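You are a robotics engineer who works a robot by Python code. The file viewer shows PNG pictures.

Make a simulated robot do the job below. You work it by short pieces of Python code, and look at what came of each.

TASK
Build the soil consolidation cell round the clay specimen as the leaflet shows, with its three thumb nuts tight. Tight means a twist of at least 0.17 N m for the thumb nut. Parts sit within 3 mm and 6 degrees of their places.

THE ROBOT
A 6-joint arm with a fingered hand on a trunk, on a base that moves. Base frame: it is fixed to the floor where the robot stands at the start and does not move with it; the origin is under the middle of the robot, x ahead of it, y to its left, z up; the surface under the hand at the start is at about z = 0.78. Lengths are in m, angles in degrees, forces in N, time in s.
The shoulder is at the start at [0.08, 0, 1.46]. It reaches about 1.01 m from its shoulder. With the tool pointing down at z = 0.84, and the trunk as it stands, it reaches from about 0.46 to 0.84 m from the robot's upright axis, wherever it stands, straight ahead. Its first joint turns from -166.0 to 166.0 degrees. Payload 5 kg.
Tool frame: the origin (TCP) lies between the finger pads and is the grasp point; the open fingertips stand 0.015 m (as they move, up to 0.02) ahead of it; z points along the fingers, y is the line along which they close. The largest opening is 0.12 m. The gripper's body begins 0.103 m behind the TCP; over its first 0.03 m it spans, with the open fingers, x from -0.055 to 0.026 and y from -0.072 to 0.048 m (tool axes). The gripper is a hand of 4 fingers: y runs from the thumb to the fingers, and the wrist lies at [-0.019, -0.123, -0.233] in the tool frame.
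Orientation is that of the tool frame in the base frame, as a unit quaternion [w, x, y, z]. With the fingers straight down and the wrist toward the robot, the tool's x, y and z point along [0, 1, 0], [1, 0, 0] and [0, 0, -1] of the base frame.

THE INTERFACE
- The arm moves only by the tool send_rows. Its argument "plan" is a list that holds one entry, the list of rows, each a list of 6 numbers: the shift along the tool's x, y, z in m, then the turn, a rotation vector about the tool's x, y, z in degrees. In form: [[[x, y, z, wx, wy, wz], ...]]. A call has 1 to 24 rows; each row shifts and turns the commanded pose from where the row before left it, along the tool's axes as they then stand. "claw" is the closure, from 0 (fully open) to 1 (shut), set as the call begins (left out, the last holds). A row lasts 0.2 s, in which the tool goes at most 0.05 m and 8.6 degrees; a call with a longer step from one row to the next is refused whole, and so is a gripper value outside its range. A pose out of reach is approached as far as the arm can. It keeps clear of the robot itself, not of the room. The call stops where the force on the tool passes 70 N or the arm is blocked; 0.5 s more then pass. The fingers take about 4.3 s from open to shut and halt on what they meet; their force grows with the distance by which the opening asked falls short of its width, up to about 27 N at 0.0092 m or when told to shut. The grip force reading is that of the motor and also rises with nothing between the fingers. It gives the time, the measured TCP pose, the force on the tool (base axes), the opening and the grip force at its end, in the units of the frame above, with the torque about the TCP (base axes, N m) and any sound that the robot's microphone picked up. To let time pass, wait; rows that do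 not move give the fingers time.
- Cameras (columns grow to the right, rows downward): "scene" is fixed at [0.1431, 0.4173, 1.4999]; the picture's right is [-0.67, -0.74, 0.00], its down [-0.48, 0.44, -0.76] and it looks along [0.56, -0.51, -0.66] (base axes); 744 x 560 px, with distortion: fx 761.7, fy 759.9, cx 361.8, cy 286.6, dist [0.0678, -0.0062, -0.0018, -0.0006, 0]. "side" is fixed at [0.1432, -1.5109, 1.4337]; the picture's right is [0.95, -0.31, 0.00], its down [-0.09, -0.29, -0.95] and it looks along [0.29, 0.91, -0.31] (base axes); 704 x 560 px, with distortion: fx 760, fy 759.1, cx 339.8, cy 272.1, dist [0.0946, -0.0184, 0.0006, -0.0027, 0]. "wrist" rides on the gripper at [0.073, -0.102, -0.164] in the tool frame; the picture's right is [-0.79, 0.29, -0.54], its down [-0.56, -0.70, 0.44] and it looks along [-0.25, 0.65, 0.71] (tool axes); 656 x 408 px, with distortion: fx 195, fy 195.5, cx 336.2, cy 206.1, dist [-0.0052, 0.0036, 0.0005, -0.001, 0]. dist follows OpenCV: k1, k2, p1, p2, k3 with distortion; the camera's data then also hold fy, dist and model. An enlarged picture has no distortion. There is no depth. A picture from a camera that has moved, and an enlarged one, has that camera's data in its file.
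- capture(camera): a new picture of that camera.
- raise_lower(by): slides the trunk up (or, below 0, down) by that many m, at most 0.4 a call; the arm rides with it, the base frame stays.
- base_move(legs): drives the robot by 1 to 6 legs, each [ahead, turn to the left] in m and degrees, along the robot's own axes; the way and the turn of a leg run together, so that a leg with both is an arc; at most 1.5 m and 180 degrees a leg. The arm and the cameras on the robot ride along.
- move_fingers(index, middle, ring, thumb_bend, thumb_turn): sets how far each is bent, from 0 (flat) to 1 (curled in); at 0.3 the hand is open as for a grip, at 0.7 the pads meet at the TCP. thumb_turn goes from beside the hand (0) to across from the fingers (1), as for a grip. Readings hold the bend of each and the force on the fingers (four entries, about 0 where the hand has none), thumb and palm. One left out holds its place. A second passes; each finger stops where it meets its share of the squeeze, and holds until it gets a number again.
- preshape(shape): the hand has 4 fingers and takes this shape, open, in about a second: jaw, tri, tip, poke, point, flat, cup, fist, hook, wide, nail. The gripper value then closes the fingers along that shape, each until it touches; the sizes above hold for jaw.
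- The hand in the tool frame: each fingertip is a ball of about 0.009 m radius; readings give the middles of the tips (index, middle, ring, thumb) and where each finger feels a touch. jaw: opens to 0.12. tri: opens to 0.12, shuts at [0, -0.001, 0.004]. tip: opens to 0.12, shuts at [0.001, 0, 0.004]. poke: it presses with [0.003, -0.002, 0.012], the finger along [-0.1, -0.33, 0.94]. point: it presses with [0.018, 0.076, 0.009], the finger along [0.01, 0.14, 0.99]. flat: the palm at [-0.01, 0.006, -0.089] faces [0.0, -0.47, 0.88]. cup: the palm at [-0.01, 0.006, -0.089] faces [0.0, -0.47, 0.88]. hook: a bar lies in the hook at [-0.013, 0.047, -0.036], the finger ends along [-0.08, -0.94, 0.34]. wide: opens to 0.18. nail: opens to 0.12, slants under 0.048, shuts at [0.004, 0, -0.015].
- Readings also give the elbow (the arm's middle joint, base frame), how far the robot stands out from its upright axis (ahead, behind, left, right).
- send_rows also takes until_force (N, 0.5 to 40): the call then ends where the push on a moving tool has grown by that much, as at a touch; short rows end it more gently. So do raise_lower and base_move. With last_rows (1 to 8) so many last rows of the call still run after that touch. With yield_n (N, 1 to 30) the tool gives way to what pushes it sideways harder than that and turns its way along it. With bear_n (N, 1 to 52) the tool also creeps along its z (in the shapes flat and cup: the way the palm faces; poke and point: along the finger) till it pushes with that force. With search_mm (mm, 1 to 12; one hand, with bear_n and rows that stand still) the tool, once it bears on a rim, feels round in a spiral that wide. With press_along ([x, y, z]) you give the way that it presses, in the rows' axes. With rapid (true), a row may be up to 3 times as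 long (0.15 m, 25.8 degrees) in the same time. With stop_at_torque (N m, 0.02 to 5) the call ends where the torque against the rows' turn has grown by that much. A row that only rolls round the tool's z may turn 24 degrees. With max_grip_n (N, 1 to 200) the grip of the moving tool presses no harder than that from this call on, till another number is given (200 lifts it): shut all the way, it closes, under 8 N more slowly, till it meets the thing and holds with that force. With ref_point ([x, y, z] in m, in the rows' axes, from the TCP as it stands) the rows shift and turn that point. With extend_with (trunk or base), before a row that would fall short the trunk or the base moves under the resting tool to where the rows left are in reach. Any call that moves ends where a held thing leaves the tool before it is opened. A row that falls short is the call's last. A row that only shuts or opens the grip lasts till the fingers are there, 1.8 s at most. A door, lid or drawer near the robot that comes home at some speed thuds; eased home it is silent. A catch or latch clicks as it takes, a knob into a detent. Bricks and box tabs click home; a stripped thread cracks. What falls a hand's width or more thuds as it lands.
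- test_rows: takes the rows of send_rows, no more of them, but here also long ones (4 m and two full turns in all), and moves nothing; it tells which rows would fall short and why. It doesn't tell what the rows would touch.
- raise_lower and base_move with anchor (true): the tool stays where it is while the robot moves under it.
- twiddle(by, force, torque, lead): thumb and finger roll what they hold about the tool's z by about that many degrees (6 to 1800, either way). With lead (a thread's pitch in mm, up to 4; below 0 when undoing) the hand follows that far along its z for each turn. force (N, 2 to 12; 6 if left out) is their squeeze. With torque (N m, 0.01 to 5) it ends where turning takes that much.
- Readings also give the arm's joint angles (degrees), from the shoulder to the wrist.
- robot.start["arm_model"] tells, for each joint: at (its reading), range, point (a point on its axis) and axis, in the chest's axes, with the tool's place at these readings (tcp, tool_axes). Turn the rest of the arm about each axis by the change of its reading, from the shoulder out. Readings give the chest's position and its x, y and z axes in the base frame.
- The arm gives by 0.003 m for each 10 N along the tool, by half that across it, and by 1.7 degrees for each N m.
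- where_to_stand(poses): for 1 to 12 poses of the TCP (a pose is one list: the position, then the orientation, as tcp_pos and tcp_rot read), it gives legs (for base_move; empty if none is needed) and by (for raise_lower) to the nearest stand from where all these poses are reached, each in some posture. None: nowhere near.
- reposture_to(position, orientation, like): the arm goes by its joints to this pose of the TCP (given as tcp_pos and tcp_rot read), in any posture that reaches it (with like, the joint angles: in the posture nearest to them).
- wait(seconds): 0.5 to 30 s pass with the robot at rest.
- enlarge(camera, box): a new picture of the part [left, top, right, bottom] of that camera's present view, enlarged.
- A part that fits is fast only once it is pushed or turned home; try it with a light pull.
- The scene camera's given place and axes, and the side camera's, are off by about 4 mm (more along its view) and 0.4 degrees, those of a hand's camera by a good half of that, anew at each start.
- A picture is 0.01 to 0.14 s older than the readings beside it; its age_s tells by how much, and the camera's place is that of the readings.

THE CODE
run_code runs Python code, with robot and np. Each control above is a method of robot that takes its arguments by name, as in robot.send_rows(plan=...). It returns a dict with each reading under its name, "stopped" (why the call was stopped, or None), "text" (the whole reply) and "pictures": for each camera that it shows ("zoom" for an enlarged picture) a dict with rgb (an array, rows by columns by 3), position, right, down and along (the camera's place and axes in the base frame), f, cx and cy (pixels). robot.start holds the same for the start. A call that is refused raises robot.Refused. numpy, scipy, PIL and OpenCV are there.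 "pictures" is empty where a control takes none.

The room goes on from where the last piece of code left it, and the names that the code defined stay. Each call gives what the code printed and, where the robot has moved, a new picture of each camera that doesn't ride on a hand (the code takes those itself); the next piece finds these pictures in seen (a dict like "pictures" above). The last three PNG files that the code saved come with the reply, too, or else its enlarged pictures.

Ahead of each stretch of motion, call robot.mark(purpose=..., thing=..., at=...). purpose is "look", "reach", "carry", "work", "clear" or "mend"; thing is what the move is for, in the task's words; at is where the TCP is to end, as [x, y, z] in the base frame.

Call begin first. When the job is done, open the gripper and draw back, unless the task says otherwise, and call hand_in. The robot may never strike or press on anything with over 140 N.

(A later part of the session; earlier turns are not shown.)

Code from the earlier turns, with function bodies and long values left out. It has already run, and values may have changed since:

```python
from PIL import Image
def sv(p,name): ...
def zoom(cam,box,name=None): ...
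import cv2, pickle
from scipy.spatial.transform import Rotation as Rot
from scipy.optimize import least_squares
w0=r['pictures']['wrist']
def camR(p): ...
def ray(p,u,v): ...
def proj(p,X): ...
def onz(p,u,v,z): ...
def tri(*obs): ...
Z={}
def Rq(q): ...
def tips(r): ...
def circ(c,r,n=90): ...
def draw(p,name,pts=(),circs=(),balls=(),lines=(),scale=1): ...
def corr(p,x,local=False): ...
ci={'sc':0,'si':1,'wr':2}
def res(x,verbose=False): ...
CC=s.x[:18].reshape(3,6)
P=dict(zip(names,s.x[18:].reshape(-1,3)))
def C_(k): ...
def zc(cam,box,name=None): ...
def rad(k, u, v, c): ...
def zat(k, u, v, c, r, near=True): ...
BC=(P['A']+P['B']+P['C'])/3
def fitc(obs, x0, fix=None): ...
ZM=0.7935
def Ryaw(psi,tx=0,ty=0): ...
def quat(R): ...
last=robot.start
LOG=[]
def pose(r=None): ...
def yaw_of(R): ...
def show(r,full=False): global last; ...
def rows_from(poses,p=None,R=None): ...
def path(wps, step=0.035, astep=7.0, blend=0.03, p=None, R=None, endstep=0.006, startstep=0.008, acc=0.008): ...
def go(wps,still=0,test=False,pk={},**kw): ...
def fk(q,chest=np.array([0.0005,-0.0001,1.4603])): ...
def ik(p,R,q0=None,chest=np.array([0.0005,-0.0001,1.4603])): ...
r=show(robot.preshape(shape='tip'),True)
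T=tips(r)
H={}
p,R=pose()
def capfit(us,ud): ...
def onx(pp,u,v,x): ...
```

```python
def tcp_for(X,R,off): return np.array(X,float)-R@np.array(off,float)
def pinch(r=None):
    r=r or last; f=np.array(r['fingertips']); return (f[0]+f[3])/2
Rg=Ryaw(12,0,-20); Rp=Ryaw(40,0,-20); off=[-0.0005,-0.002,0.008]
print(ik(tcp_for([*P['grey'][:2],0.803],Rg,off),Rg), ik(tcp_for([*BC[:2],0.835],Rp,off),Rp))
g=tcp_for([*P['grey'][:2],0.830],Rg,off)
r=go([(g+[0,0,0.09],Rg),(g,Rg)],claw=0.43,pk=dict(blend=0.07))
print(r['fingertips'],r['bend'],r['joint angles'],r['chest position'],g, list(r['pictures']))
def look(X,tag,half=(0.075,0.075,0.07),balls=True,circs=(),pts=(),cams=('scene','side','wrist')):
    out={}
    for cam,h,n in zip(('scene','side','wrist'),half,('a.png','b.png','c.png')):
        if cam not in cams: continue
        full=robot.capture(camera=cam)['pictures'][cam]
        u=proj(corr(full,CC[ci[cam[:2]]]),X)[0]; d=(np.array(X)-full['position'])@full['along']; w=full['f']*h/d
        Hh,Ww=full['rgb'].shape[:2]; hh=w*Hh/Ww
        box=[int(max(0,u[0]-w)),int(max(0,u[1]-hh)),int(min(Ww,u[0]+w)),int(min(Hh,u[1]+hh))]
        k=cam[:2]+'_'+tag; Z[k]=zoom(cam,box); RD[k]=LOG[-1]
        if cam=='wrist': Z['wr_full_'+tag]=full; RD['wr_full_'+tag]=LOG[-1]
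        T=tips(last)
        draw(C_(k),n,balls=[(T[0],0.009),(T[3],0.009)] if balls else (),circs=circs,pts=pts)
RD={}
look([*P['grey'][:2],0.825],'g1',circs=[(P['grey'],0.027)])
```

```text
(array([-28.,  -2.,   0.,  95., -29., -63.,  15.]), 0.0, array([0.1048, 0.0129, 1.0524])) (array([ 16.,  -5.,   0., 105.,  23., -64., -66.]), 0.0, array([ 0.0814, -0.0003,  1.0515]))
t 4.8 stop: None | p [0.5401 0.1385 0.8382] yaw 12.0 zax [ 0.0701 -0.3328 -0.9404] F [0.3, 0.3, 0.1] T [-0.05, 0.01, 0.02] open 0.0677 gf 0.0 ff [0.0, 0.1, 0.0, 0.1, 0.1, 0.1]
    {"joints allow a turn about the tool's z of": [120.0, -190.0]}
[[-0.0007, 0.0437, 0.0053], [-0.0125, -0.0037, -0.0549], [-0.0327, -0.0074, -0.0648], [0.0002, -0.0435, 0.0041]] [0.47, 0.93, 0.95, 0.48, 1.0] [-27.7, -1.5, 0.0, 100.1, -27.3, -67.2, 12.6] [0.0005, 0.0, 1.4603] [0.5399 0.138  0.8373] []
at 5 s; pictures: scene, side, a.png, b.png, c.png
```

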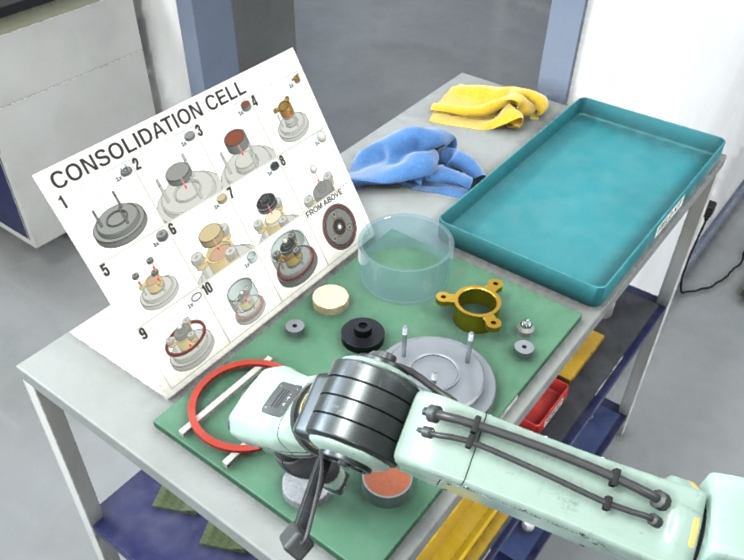

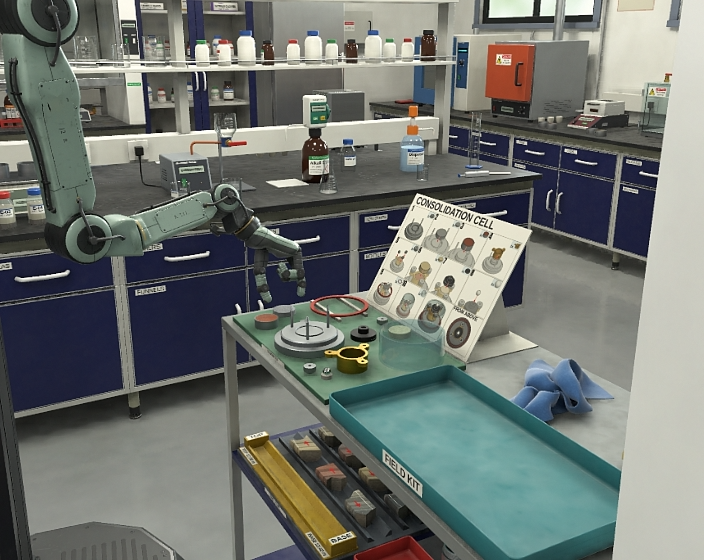

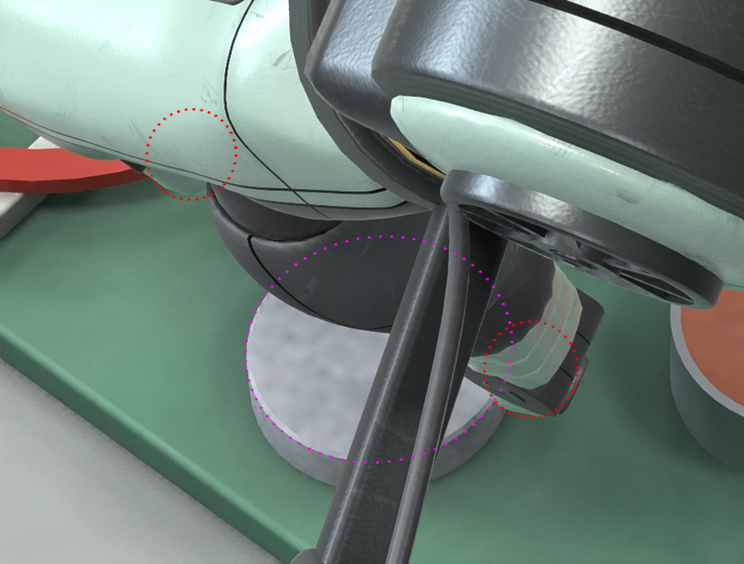

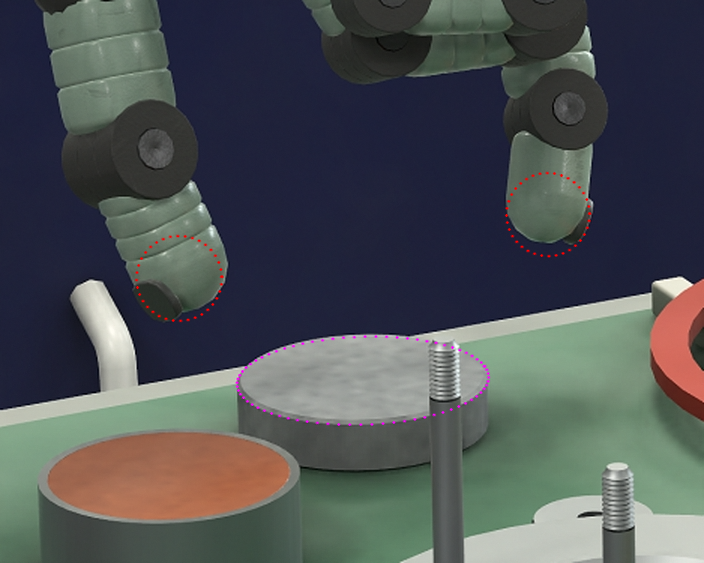

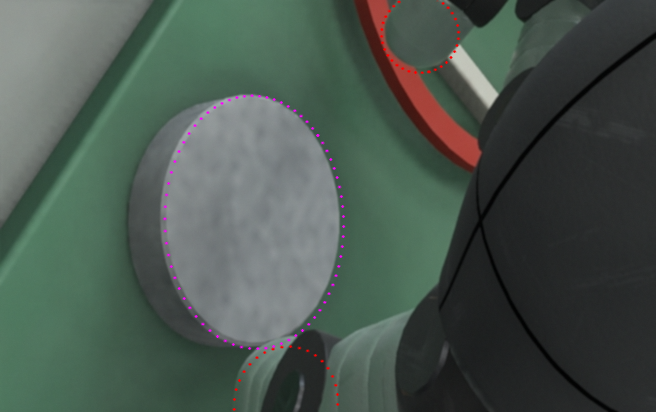

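```python
draw(C_('wr_full_g1'),'a.png',pts=[P[n] for n in P],scale=2)
p,R=pose(); w=Z['wr_full_g1']; print(R.T@(w['position']-p), camR(w)@R)
p_,R_=pose(robot.start); print(R_.T@(w0['position']-p_), camR(w0)@R_)
```

```text
[ 0.0731 -0.1005 -0.1651] [[-0.791   0.2874 -0.5401]
 [-0.558  -0.7011  0.4441]
 [-0.251   0.6526  0.7149]]
[ 0.0737 -0.1017 -0.1654] [[-0.7908  0.2878 -0.5402]
 [-0.559  -0.6992  0.4457]
 [-0.2495  0.6544  0.7138]]
at 5 s; pictures: a.png
```

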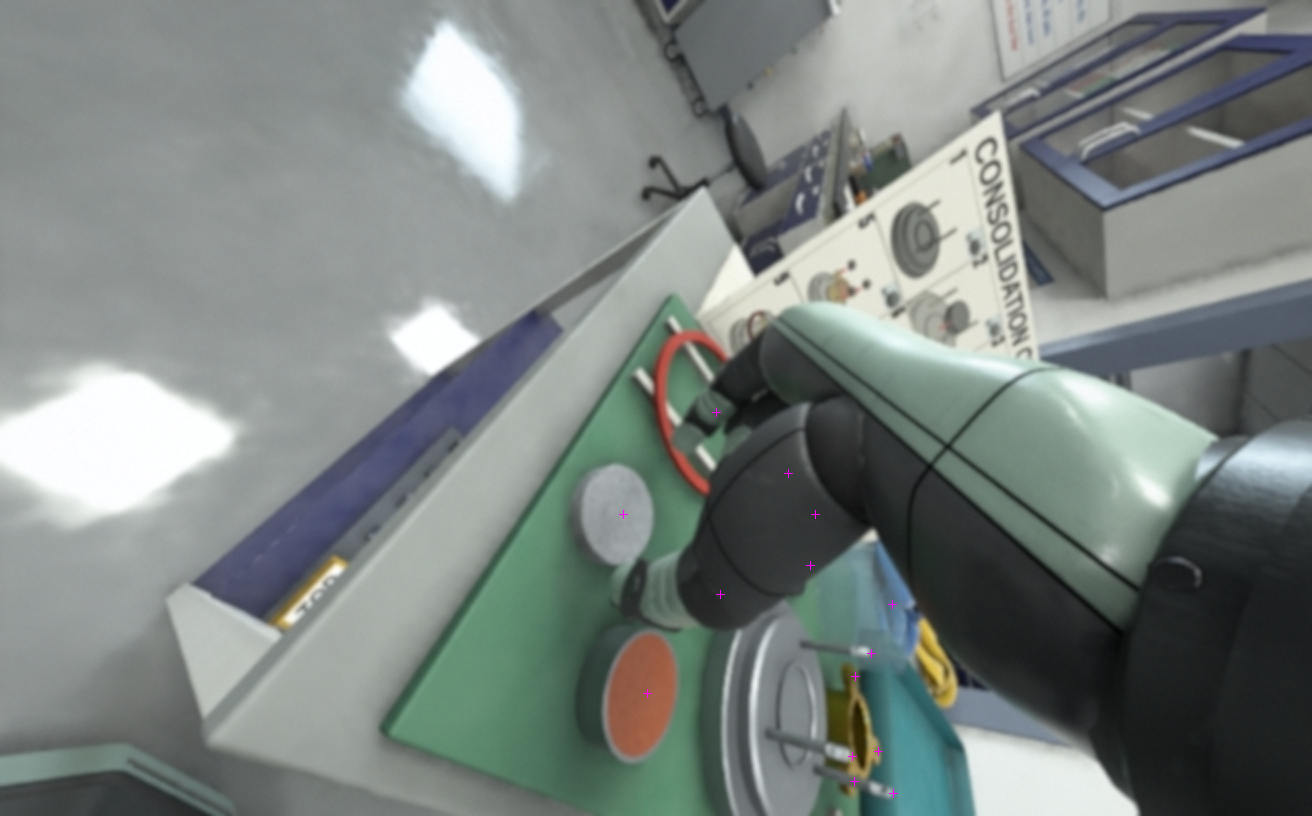

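```python
Z['wr_g1b']=zoom('wrist',[280,295,460,408]); RD['wr_g1b']=LOG[-1]
draw(C_('wr_g1b'),'a.png',pts=[P[n] for n in 'ABC'],circs=[(P['spec'],0.0269)],scale=2)
draw(C_('wr_g1'),'b.png',circs=[(P['grey'],0.0269)],scale=2);
```

```text
at 5 s; pictures: a.png, b.png
```

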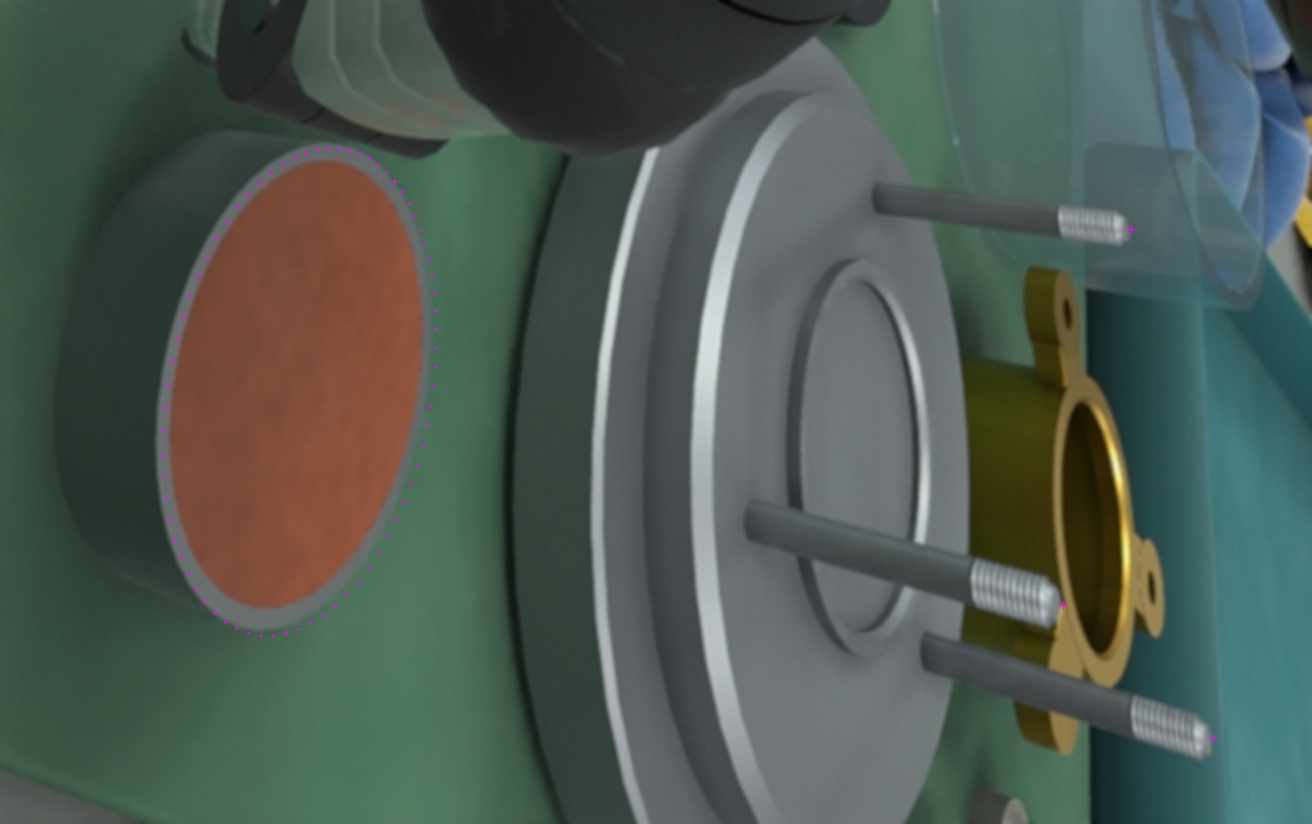

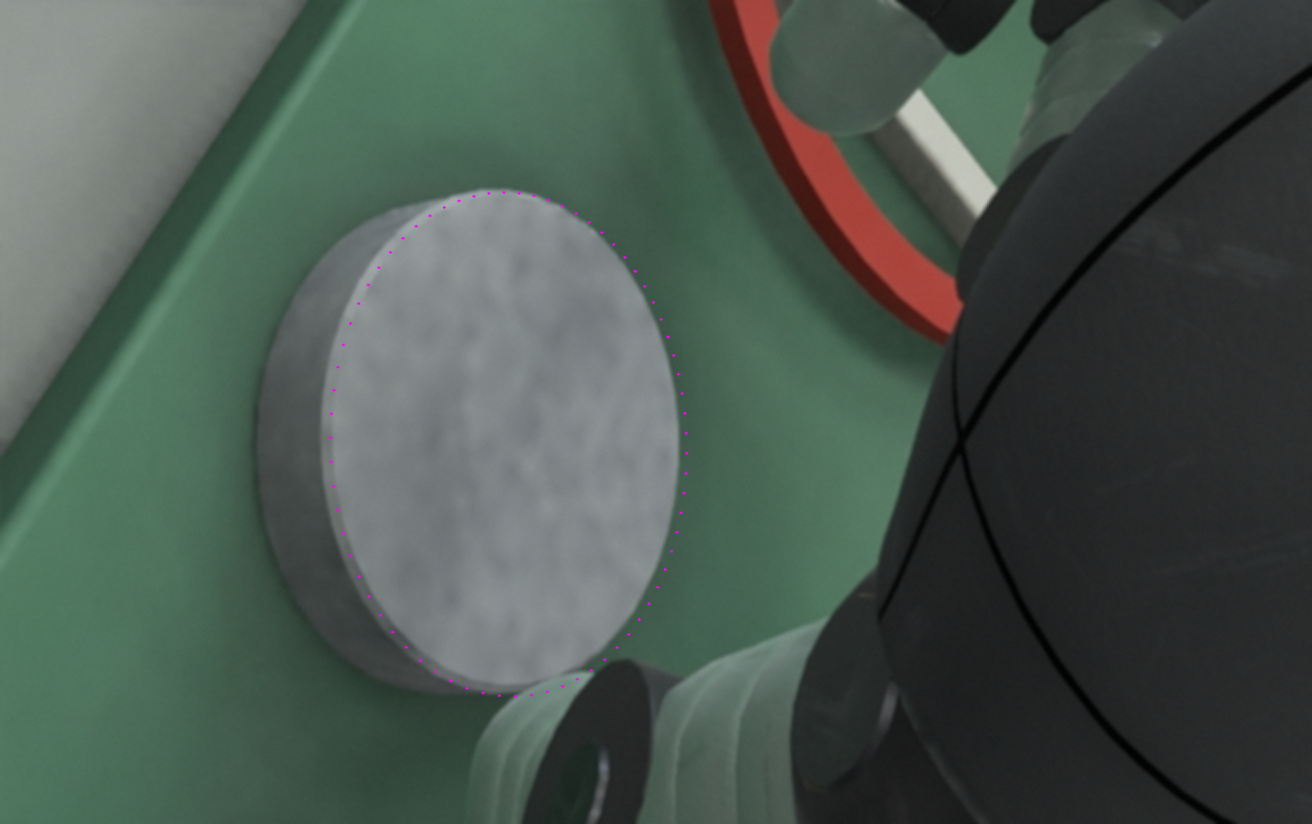

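```python
off=pinch(); X=np.array([*P['grey'][:2],ZM+0.0085])+[0,0.0003,0]
g=tcp_for(X,Rg,off)
r=go([(g,Rg)],until_force=2.5,pk=dict(step=0.005,endstep=0.001,acc=0.0008))
print(g,tips(r)[[0,3]],r['fingertips'])
look([*P['grey'][:2],0.805],'g2',circs=[(P['grey']-[0,0,0.0008],0.027)])
```

```text
t 7.1 stop: None | p [0.5382 0.1362 0.8088] yaw 12.2 zax [ 0.0774 -0.3335 -0.9396] F [0.1, 1.3, 1.9] T [-0.03, 0.08, -0.03] open 0.0675 gf 0.0 ff [0.0, 0.0, 0.0, 0.0, 1.9, 0.0]
    {'touch': [None, None, None, [0.0051, -0.0492, 0.0152]], "joints allow a turn about the tool's z of": [130.0, -170.0]}
[0.5381 0.1365 0.8063] [[0.5815 0.143  0.8043]
 [0.496  0.1258 0.8046]] [[-0.0007, 0.0437, 0.0053], [-0.0125, -0.0037, -0.0549], [-0.0327, -0.0074, -0.0648], [0.0002, -0.0435, 0.0041]]
at 7 s; pictures: scene, side, a.png, b.png, c.png
```

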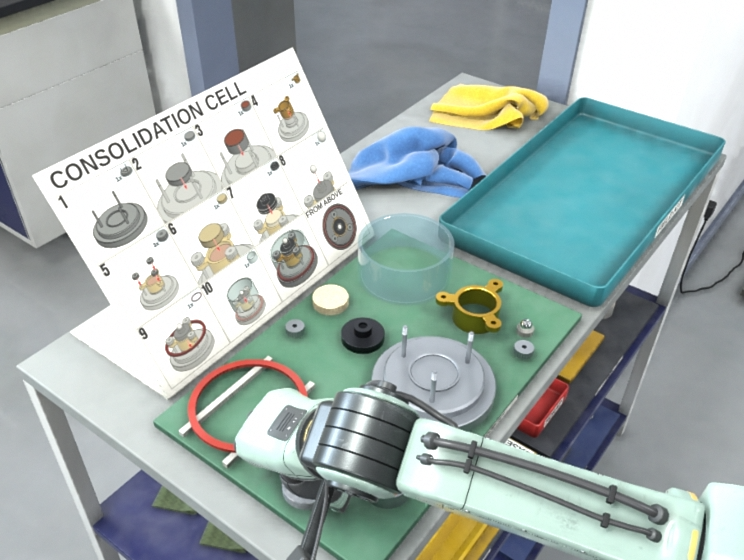

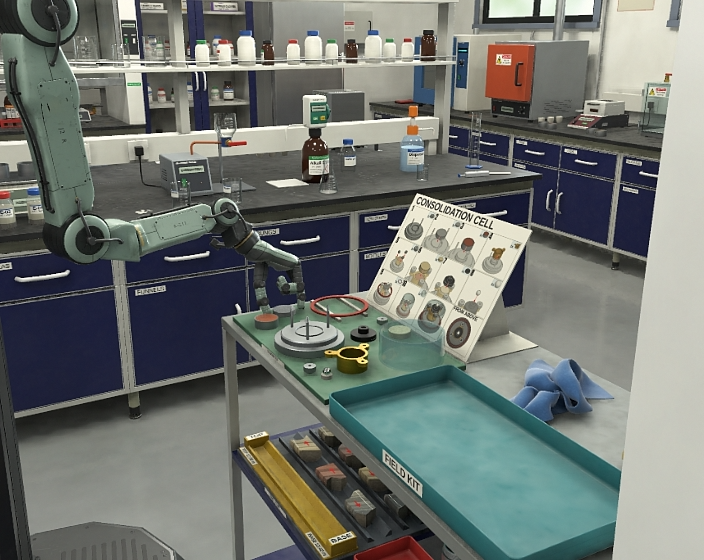

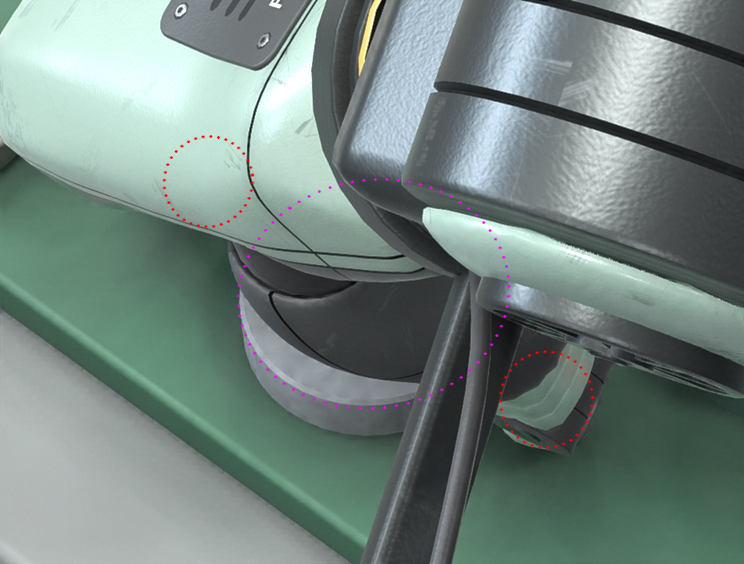

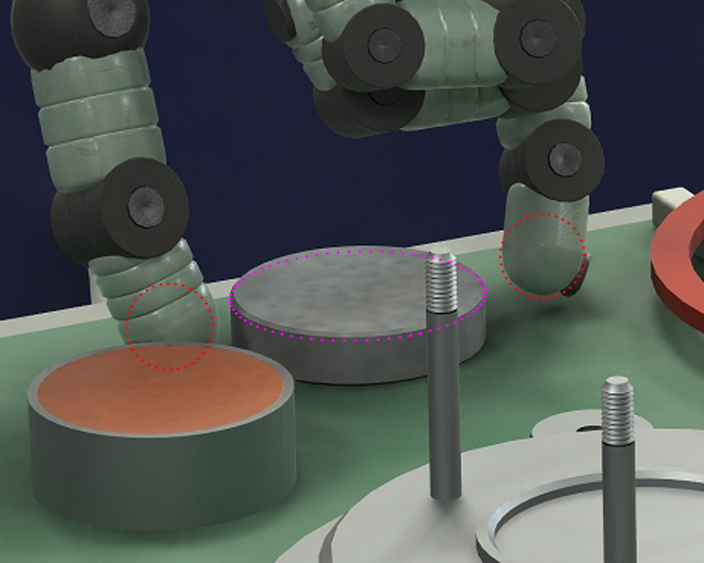

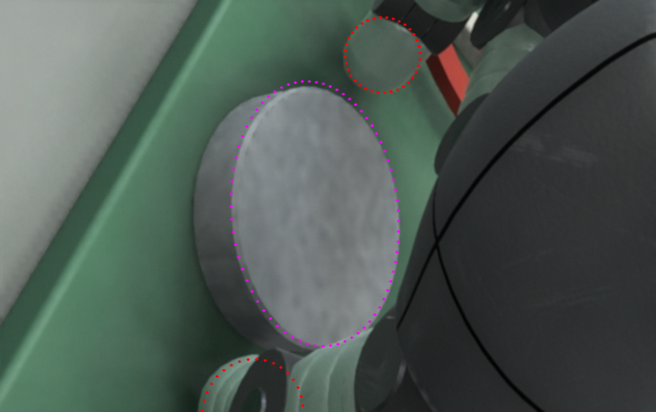

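```python
print(r['text']); print(LOG[-2]['text'])
```

```text
clock: 7.1
tcp_pos: [0.5382, 0.1362, 0.8088]
tcp_rot: [0.137, 0.619, 0.766, -0.107]
wrist_force: [0.1, 1.3, 1.9]
ft_torque: [-0.03, 0.08, -0.03]
opening: 0.0675
gripper_force: 0.0
shape: tip
bend: [0.47, 0.93, 0.95, 0.48, 1.0]
finger forces: [0.0, 0.0, 0.0, 0.0, 1.9, 0.0]
fingertips: [[-0.0007, 0.0437, 0.0053], [-0.0125, -0.0037, -0.0549], [-0.0327, -0.0074, -0.0648], [0.0002, -0.0435, 0.0041]]
touch: [-, -, -, [0.0051, -0.0492, 0.0152]]
joint angles: [-27.8, -1.9, 0.0, 95.2, -28.9, -62.4, 15.4]
elbow: [0.101, 0.0113, 1.0527]
joints allow a turn about the tool's z of: [130.0, -170.0]
trunk travel left (down, up): [-0.739, 0.101]
robot x, y, heading: [-0.0004, 0.001, -0.2]
stands out: [0.6, 0.296, 0.338, 0.338]
chest position: [0.0002, 0.0001, 1.4604]
chest axes: [[1.0, 0.0, 0.0001], [0.0, 1.0, -0.0001], [-0.0001, 0.0001, 1.0]]
clock: 4.8
tcp_pos: [0.5401, 0.1385, 0.8382]
tcp_rot: [0.134, 0.62, 0.766, -0.109]
wrist_force: [0.3, 0.3, 0.1]
ft_torque: [-0.05, 0.01, 0.02]
opening: 0.0677
gripper_force: 0.0
shape: tip
bend: [0.47, 0.93, 0.95, 0.48, 1.0]
finger forces: [0.0, 0.1, 0.0, 0.1, 0.1, 0.1]
fingertips: [[-0.0007, 0.0437, 0.0053], [-0.0125, -0.0037, -0.0549], [-0.0327, -0.0074, -0.0648], [0.0002, -0.0435, 0.0041]]
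joint angles: [-27.7, -1.5, 0.0, 100.1, -27.3, -67.2, 12.6]
elbow: [0.1046, 0.012, 1.0537]
joints allow a turn about the tool's z of: [120.0, -190.0]
trunk travel left (down, up): [-0.739, 0.101]
robot x, y, heading: [-0.0004, 0.001, -0.2]
stands out: [0.602, 0.296, 0.338, 0.338]
chest position: [0.0005, 0.0, 1.4603]
chest axes: [[1.0, 0.0, -0.0001], [0.0, 1.0, 0.0], [0.0001, 0.0, 1.0]]
at 7 s; pictures: none, as the robot has not moved
```

```python
def still(n=1,**kw): return show(robot.send_rows(plan=[[[0.]*6]*n],**kw))
r=still(3,claw=0.65,max_grip_n=10)
print(tips(r)[[0,3]],r['fingertips'],r['bend'])
look([*P['grey'][:2],0.805],'g3',circs=[(P['grey']-[0,0,0.0008],0.027)],cams=('side','wrist'))
```

```text
t 8.8 stop: None | p [0.5378 0.1367 0.8074] yaw 12.3 zax [ 0.0777 -0.3336 -0.9395] F [-1.2, -0.5, 3.8] T [0.03, 0.04, 0.0] open 0.0509 gf 9.6 ff [8.8, 0.0, 0.1, 0.0, 9.4, 0.0]
    {'mean force': [-0.26, 0.27, 3.54], 'touch': [[0.0009, 0.028, 0.0055], None, None, [0.0004, -0.0302, 0.0068]], "joints allow a turn about the tool's z of": [130.0, -170.0]}
[[0.5701 0.143  0.8043]
 [0.5038 0.1271 0.8047]] [[0.0004, 0.0329, 0.0033], [-0.0118, -0.0054, -0.0686], [-0.0326, -0.0065, -0.0757], [-0.0012, -0.0353, 0.0031]] [0.54, 1.0, 1.0, 0.52, 1.0]
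at 9 s; pictures: scene, side, b.png, c.png
```

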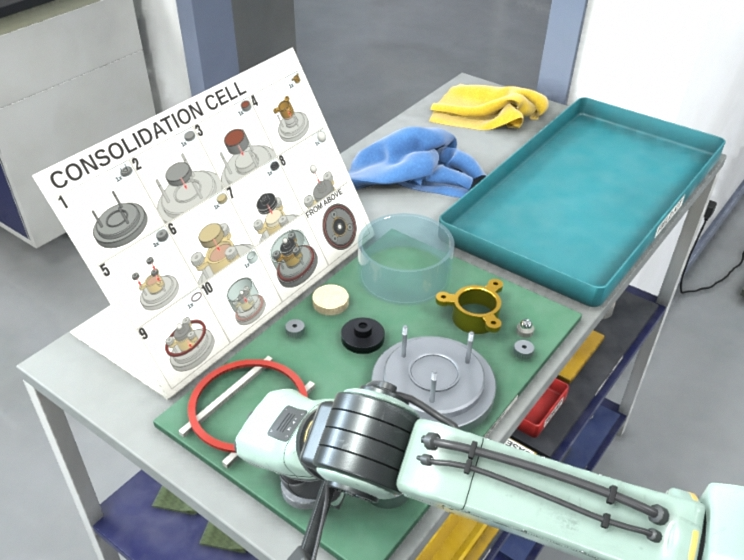

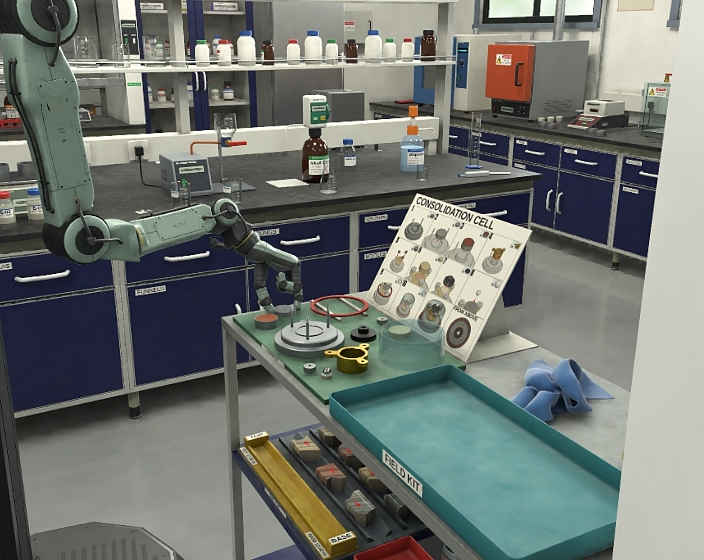

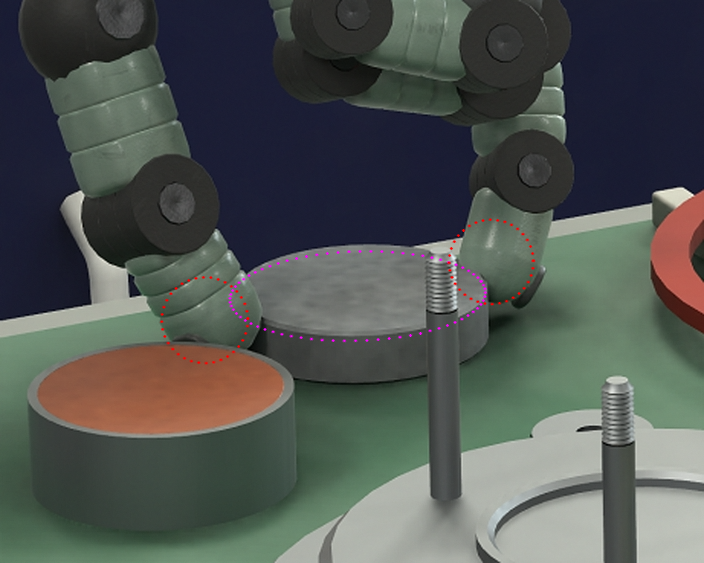

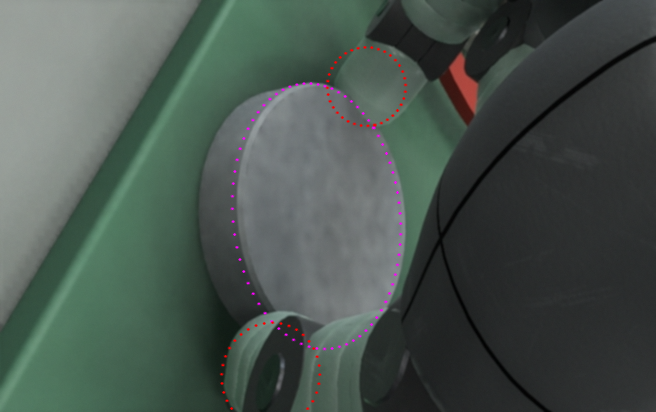

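```python
robot.mark(purpose='carry',thing='lower porous stone',at=[0.5437,-0.0673,0.840])
p,R=pose(); offg=R.T@(P['grey']-p); print(offg)
r=go([(p+[0,0,0.025],Rg)],pk=dict(step=0.008,startstep=0.004,acc=0.003))
print(r['fingertips'])
if r['opening']>0.048 and min(r['finger forces'][0],r['finger forces'][4])>6:
    h=tcp_for([*BC[:2],0.895],Rp,offg); p,R=pose()
    r=go([([p[0],p[1],0.915],Rg),(h+[0,0,0.02],Rp),(h,Rp)],pk=dict(step=0.028,blend=0.05))
    print(r['fingertips'],h)
look(pose()[0]-[0,0,0.03],'g4',half=(0.09,0.09,0.09))
```

```text
[-0.0012  0.0003  0.0038]
t 10.1 stop: None | p [0.5379 0.1353 0.8306] yaw 12.0 zax [ 0.0729 -0.3354 -0.9392] F [0.3, -0.8, -0.2] T [0.01, 0.01, -0.02] open 0.0492 gf 9.9 ff [8.0, 0.0, 0.0, 0.0, 8.0, 0.1]
    {'touch': [[-0.0007, 0.027, 0.0049], None, None, [0.0007, -0.0269, 0.0051]], "joints allow a turn about the tool's z of": [140.0, -200.0]}
[[0.0004, 0.0329, 0.0033], [-0.0121, -0.0014, -0.0683], [-0.0336, -0.0055, -0.0776], [-0.0009, -0.0337, 0.0027]]
t 13.2 stop: None | p [ 0.5413 -0.0639  0.8994] yaw 39.8 zax [ 0.2124 -0.2625 -0.9413] F [-0.3, 1.2, 0.0] T [0.03, 0.01, 0.0] open 0.0492 gf 10.5 ff [8.2, 0.0, 0.0, 0.1, 7.9, 0.0]
    {'touch': [[-0.0005, 0.0279, 0.0054], None, None, [0.0011, -0.0271, 0.004]], "joints allow a turn about the tool's z of": [160.0, -70.0]}
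[[0.0004, 0.0329, 0.0033], [-0.0121, -0.0014, -0.0683], [-0.0336, -0.0055, -0.0776], [-0.0009, -0.0337, 0.0027]] [ 0.542  -0.0657  0.8981]
at 13 s; pictures: scene, side, a.png, b.png, c.png
```

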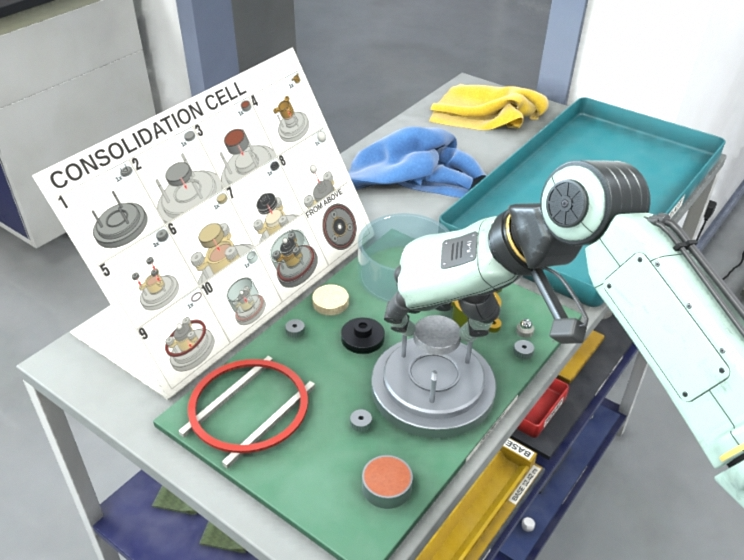

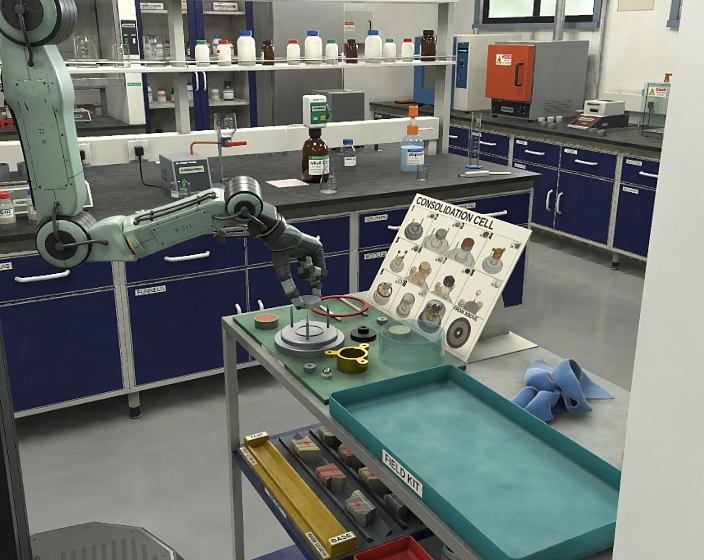

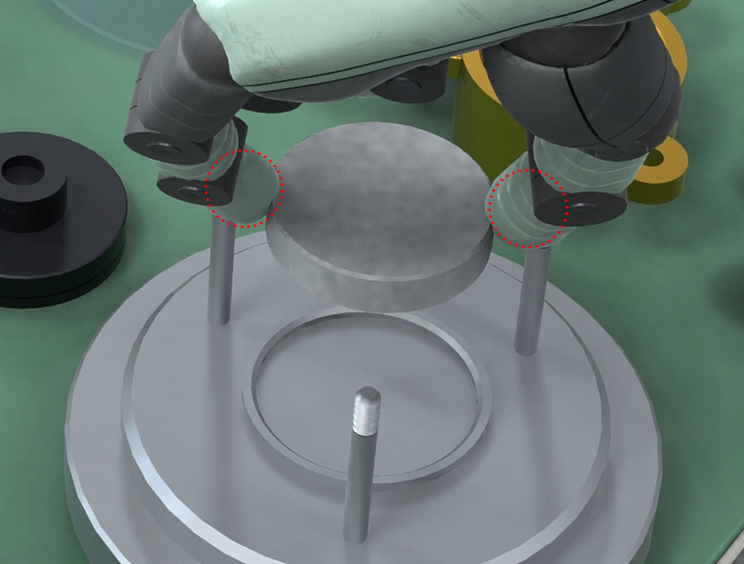

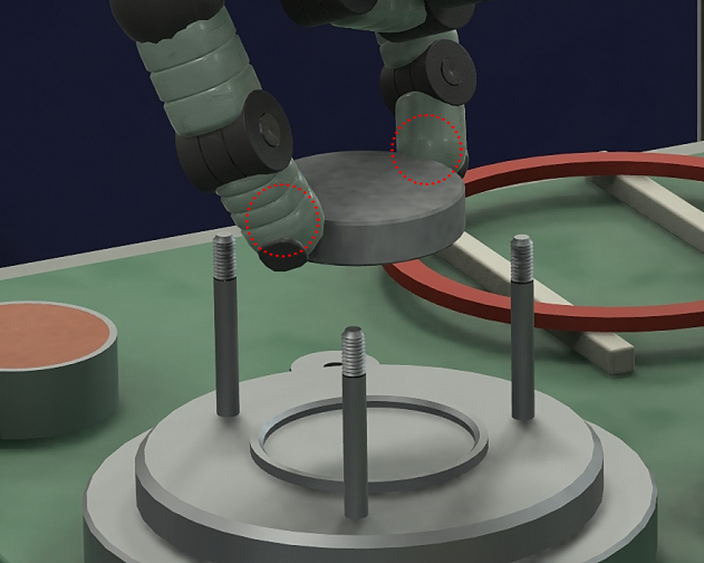

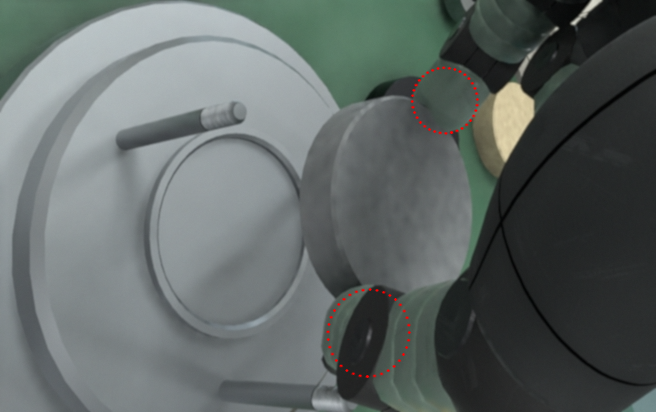

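```python
from scipy.ndimage import map_coordinates, gaussian_filter
def model_pts(x,model,p,n=72):
    Rm=Rot.from_rotvec(np.radians([x[3],x[4],0])).as_matrix()@Rot.from_rotvec([0,0,np.radians(x[5])]).as_matrix(); out=[];tan=[];vis=[]
    for m in model:
        r_,dz,v=m[:3]; c=np.array([*(m[3] if len(m)>3 else (0,0)),dz]); k=max(16,int(n*min(2,r_/0.027)))
        a=np.arange(k)*2*np.pi/k; e=np.stack([np.cos(a),np.sin(a),0*a],1); t=np.stack([-np.sin(a),np.cos(a),0*a],1)
        X=x[:3]+(c+r_*e)@Rm.T; d=np.array(p['position'])-X; d/=np.linalg.norm(d,axis=1)[:,None]; s=((e@Rm.T)*d).sum(1)
        out.append(X);tan.append(t@Rm.T);vis.append({'all':s>-9,'near':s>0,'far':s<0}[v])
    return np.vstack(out),np.vstack(tan),np.concatenate(vis)
def efit(keys,x0,model,free=(0,1,2,3,4),names=('a.png','b.png','c.png'),wins=(10,6,4,3,2),mask=None,thr=1.2,scale=1,tiltsig=10):
    x=np.zeros(6); x[:len(x0)]=x0; pics=[C_(k) if isinstance(k,str) else k for k in keys]; free=list(free)
    ims=[gaussian_filter(np.asarray(p['rgb'],float),(1,1,0)) for p in pics]; sc=np.array([1e-3]*3+[1]*3)
    for w in wins:
        D=[]
        for p,im in zip(pics,ims):
            X,Tn,v=model_pts(x,model,p); U=proj(p,X); t=proj(p,X+Tn*1e-4)-U; t/=np.linalg.norm(t,axis=1)[:,None]; N=np.stack([-t[:,1],t[:,0]],1)
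            s=np.arange(-w-1,w+1.01,0.25); Q=U[:,None,:]+s[None,:,None]*N[:,None,:]
            I=np.stack([np.mean([map_coordinates(im[...,c],[Q[...,1]+j*t[:,1:2],Q[...,0]+j*t[:,0:1]],order=1,mode='nearest') for j in (-2,0,2)],0) for c in range(3)],-1)
            G=np.linalg.norm(I[:,8:]-I[:,:-8],axis=-1)/2; s2=s[4:-4]; j=np.argmax(G*np.exp(-0.5*(s2/w)**2),1); gm=G[np.arange(len(j)),j]
            ok=v&(gm>thr)&(j>0)&(j<len(s2)-1)&(U[:,0]>3)&(U[:,1]>3)&(U[:,0]<im.shape[1]-3)&(U[:,1]<im.shape[0]-3)
            for c,r_ in (mask or []):
                o=np.array(p['position']); d=X-o; L=np.linalg.norm(d,axis=1); d/=L[:,None]; tt=d@(c-o); ok&=~((np.linalg.norm(np.cross(d,c-o),axis=1)<r_)&(tt<L+r_*0.7))
            D.append((p,ok,U+N*s2[j][:,None],N))
        def f(y):
            z=x.copy(); z[free]=x[free]+y*sc[free]
            return np.concatenate([((proj(p,model_pts(z,model,p)[0])-E)*N).sum(1)[ok] for p,ok,E,N in D]+[z[3:5]/tiltsig])
        s=least_squares(f,np.zeros(len(free)),loss='cauchy',f_scale=max(0.6,w/4)); x[free]+=s.x*sc[free]
    for (p,ok,E,N),n in zip(D,names):
        im=np.ascontiguousarray(np.asarray(p['rgb']).astype(np.uint8)).copy()
        if scale!=1: im=cv2.resize(im,None,fx=scale,fy=scale,interpolation=cv2.INTER_CUBIC)
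        X,_,v=model_pts(x,model,p)
        for u,o in zip((proj(p,X)[v]+.5)*scale-.5,ok[v]): cv2.circle(im,(int(u[0]*16),int(u[1]*16)),12,(255,0,255) if o else (0,160,255),-1,cv2.LINE_AA,4)
        if n: Image.fromarray(im).save(n)
    print('fit',x[:3],'tilt',x[3:].round(2),'n',[int(d[1].sum()) for d in D],'med res %.2f'%np.median(np.abs(s.fun)))
    return x
def fmask(r=None,rr=0.012):
    T=tips(r or last); return [(T[0],rr),(T[3],rr+0.002)]
def cmdpose():
    w=robot.capture(camera='wrist')['pictures']['wrist']; R=camR(w).T@RCT; return np.array(w['position'])-R@PCT,R
RCT=Rot.from_matrix([camR(w0)@pose(robot.start)[1],camR(Z['wr_full_g3'])@pose(RD['wr_full_g3'])[1]]).mean().as_matrix()
for k in ['g1','g2','g3','g4']:
    p_,R_=pose(RD['wr_full_'+k]); print(R_.T@(Z['wr_full_'+k]['position']-p_))
PCT=np.array([0.073,-0.1018,-0.1645])
print(cmdpose()[0])
M_grey=[(0.0263,0,'far'),(0.027,-0.0105,'near')]
x=efit(['sc_st','si_st'],P['grey'],M_grey)
look([*BC[:2],0.865],'g5',half=(0.075,0.075,0.09))
x=efit(['sc_g5','si_g5'],[*BC[:2],0.895],M_grey,mask=fmask()); print(x[:2]-BC[:2])
draw(C_('wr_g5'),'c.png',pts=[P[n] for n in 'ABC'],circs=[(x[:3],0.0263),([*BC[:2],0.8275],0.031)]);
```

```text
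[ 0.0731 -0.1005 -0.1651]
[ 0.0735 -0.1004 -0.163 ]
[ 0.0726 -0.1005 -0.1651]
[ 0.0737 -0.1011 -0.1642]
[ 0.5417 -0.0631  0.8991]
fit [0.5387 0.1344 0.8049] tilt [ 0.43 -0.5   0.  ] n [71, 62] med res 0.25
fit [ 0.5428 -0.0653  0.8958] tilt [ 1.37 -1.16  0.  ] n [56, 41] med res 0.39
[-0.0009  0.002 ]
at 13 s; pictures: a.png, b.png, c.png
```

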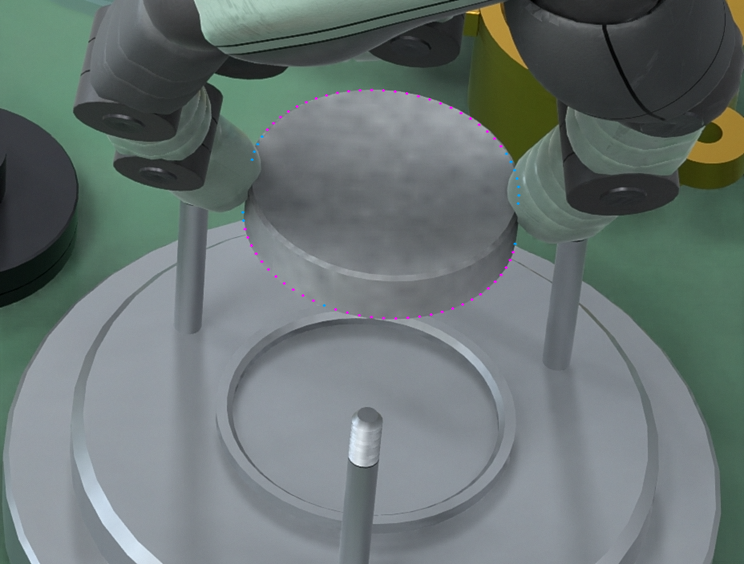

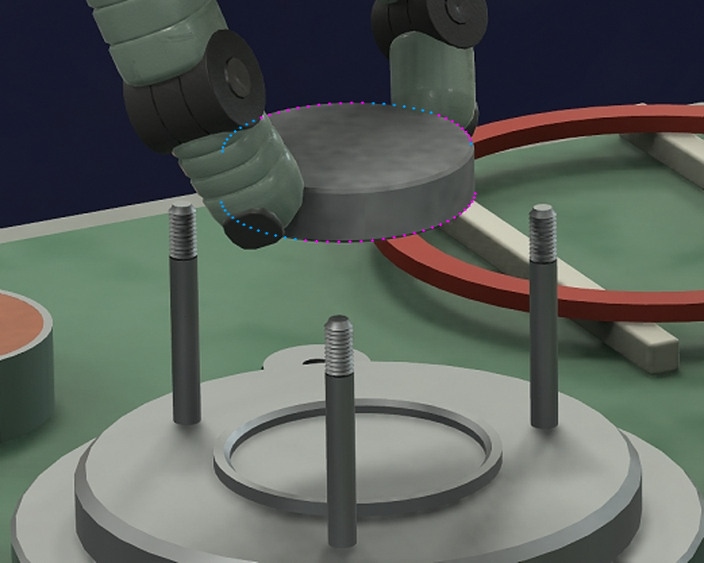

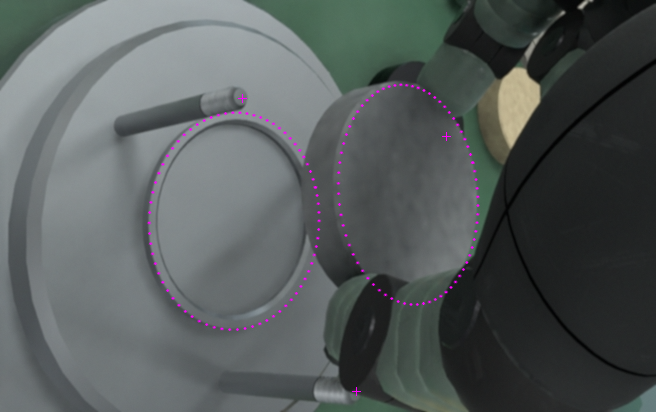

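```python
CMD=[np.array([0.5415,-0.0641,0.8988]),Rp.copy()]
def go(wps,still=0,test=False,pk={},**kw):
    ps=path(wps,p=CMD[0],R=CMD[1],**pk)
    rows=rows_from(ps,CMD[0],CMD[1])+[[0.]*6]*still
    if test: print(len(rows),robot.test_rows(plan=[rows[:24]])['text']); return
    assert len(rows)<=24,len(rows)
    r=show(robot.send_rows(plan=[rows],**kw))
    if r['stopped'] or 'bear_n' in kw or 'yield_n' in kw: CMD[0]=pose()[0]; CMD[1]=ps[-1][1]
    else: CMD[0],CMD[1]=ps[-1]
    print('    err mm',((pose()[0]-ps[-1][0])*1e3).round(1),'deg',np.degrees(Rot.from_matrix(pose()[1]@CMD[1].T).as_rotvec()).round(2))
    return r
SLOW=dict(step=0.01,startstep=0.004,endstep=0.002,acc=0.002,blend=0.01)
FINE=dict(step=0.002,startstep=0.002,endstep=0.001,acc=0.001,blend=0.002)
d=np.array([0.0009,-0.002,0])
r=go([(CMD[0]+d+[0,0,-0.012],None),(CMD[0]+d+[0,0,0.8425-0.8958],None)],pk=SLOW,until_force=3,still=2)
look([*BC[:2],0.84],'g6',half=(0.07,0.075,0.07))
x=efit(['sc_g6','si_g6'],[*BC[:2],0.8425],M_grey,mask=fmask()); print(x[:2]-BC[:2])
```

```text
t 16.2 stop: None | p [ 0.5415 -0.0672  0.8445] yaw 39.7 zax [ 0.2121 -0.2626 -0.9413] F [0.5, 0.2, -0.7] T [0.01, -0.02, 0.01] open 0.048 gf 9.7 ff [8.2, 0.0, 0.0, 0.1, 8.0, 0.0]
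    {'mean force': [-0.23, -0.07, -0.73], 'touch': [[-0.0002, 0.0269, 0.0046], None, None, [0.0, -0.0274, 0.005]], "joints allow a turn about the tool's z of": [180.0, -100.0]}
    err mm [-0.9 -1.1 -1. ] deg [ 0.02  0.4  -0.27]
fit [ 0.5443 -0.0672  0.8422] tilt [ 0.15 -0.3   0.  ] n [54, 41] med res 0.34
[0.0006 0.0001]
at 16 s; pictures: scene, side, c.png, a.png, b.png
```

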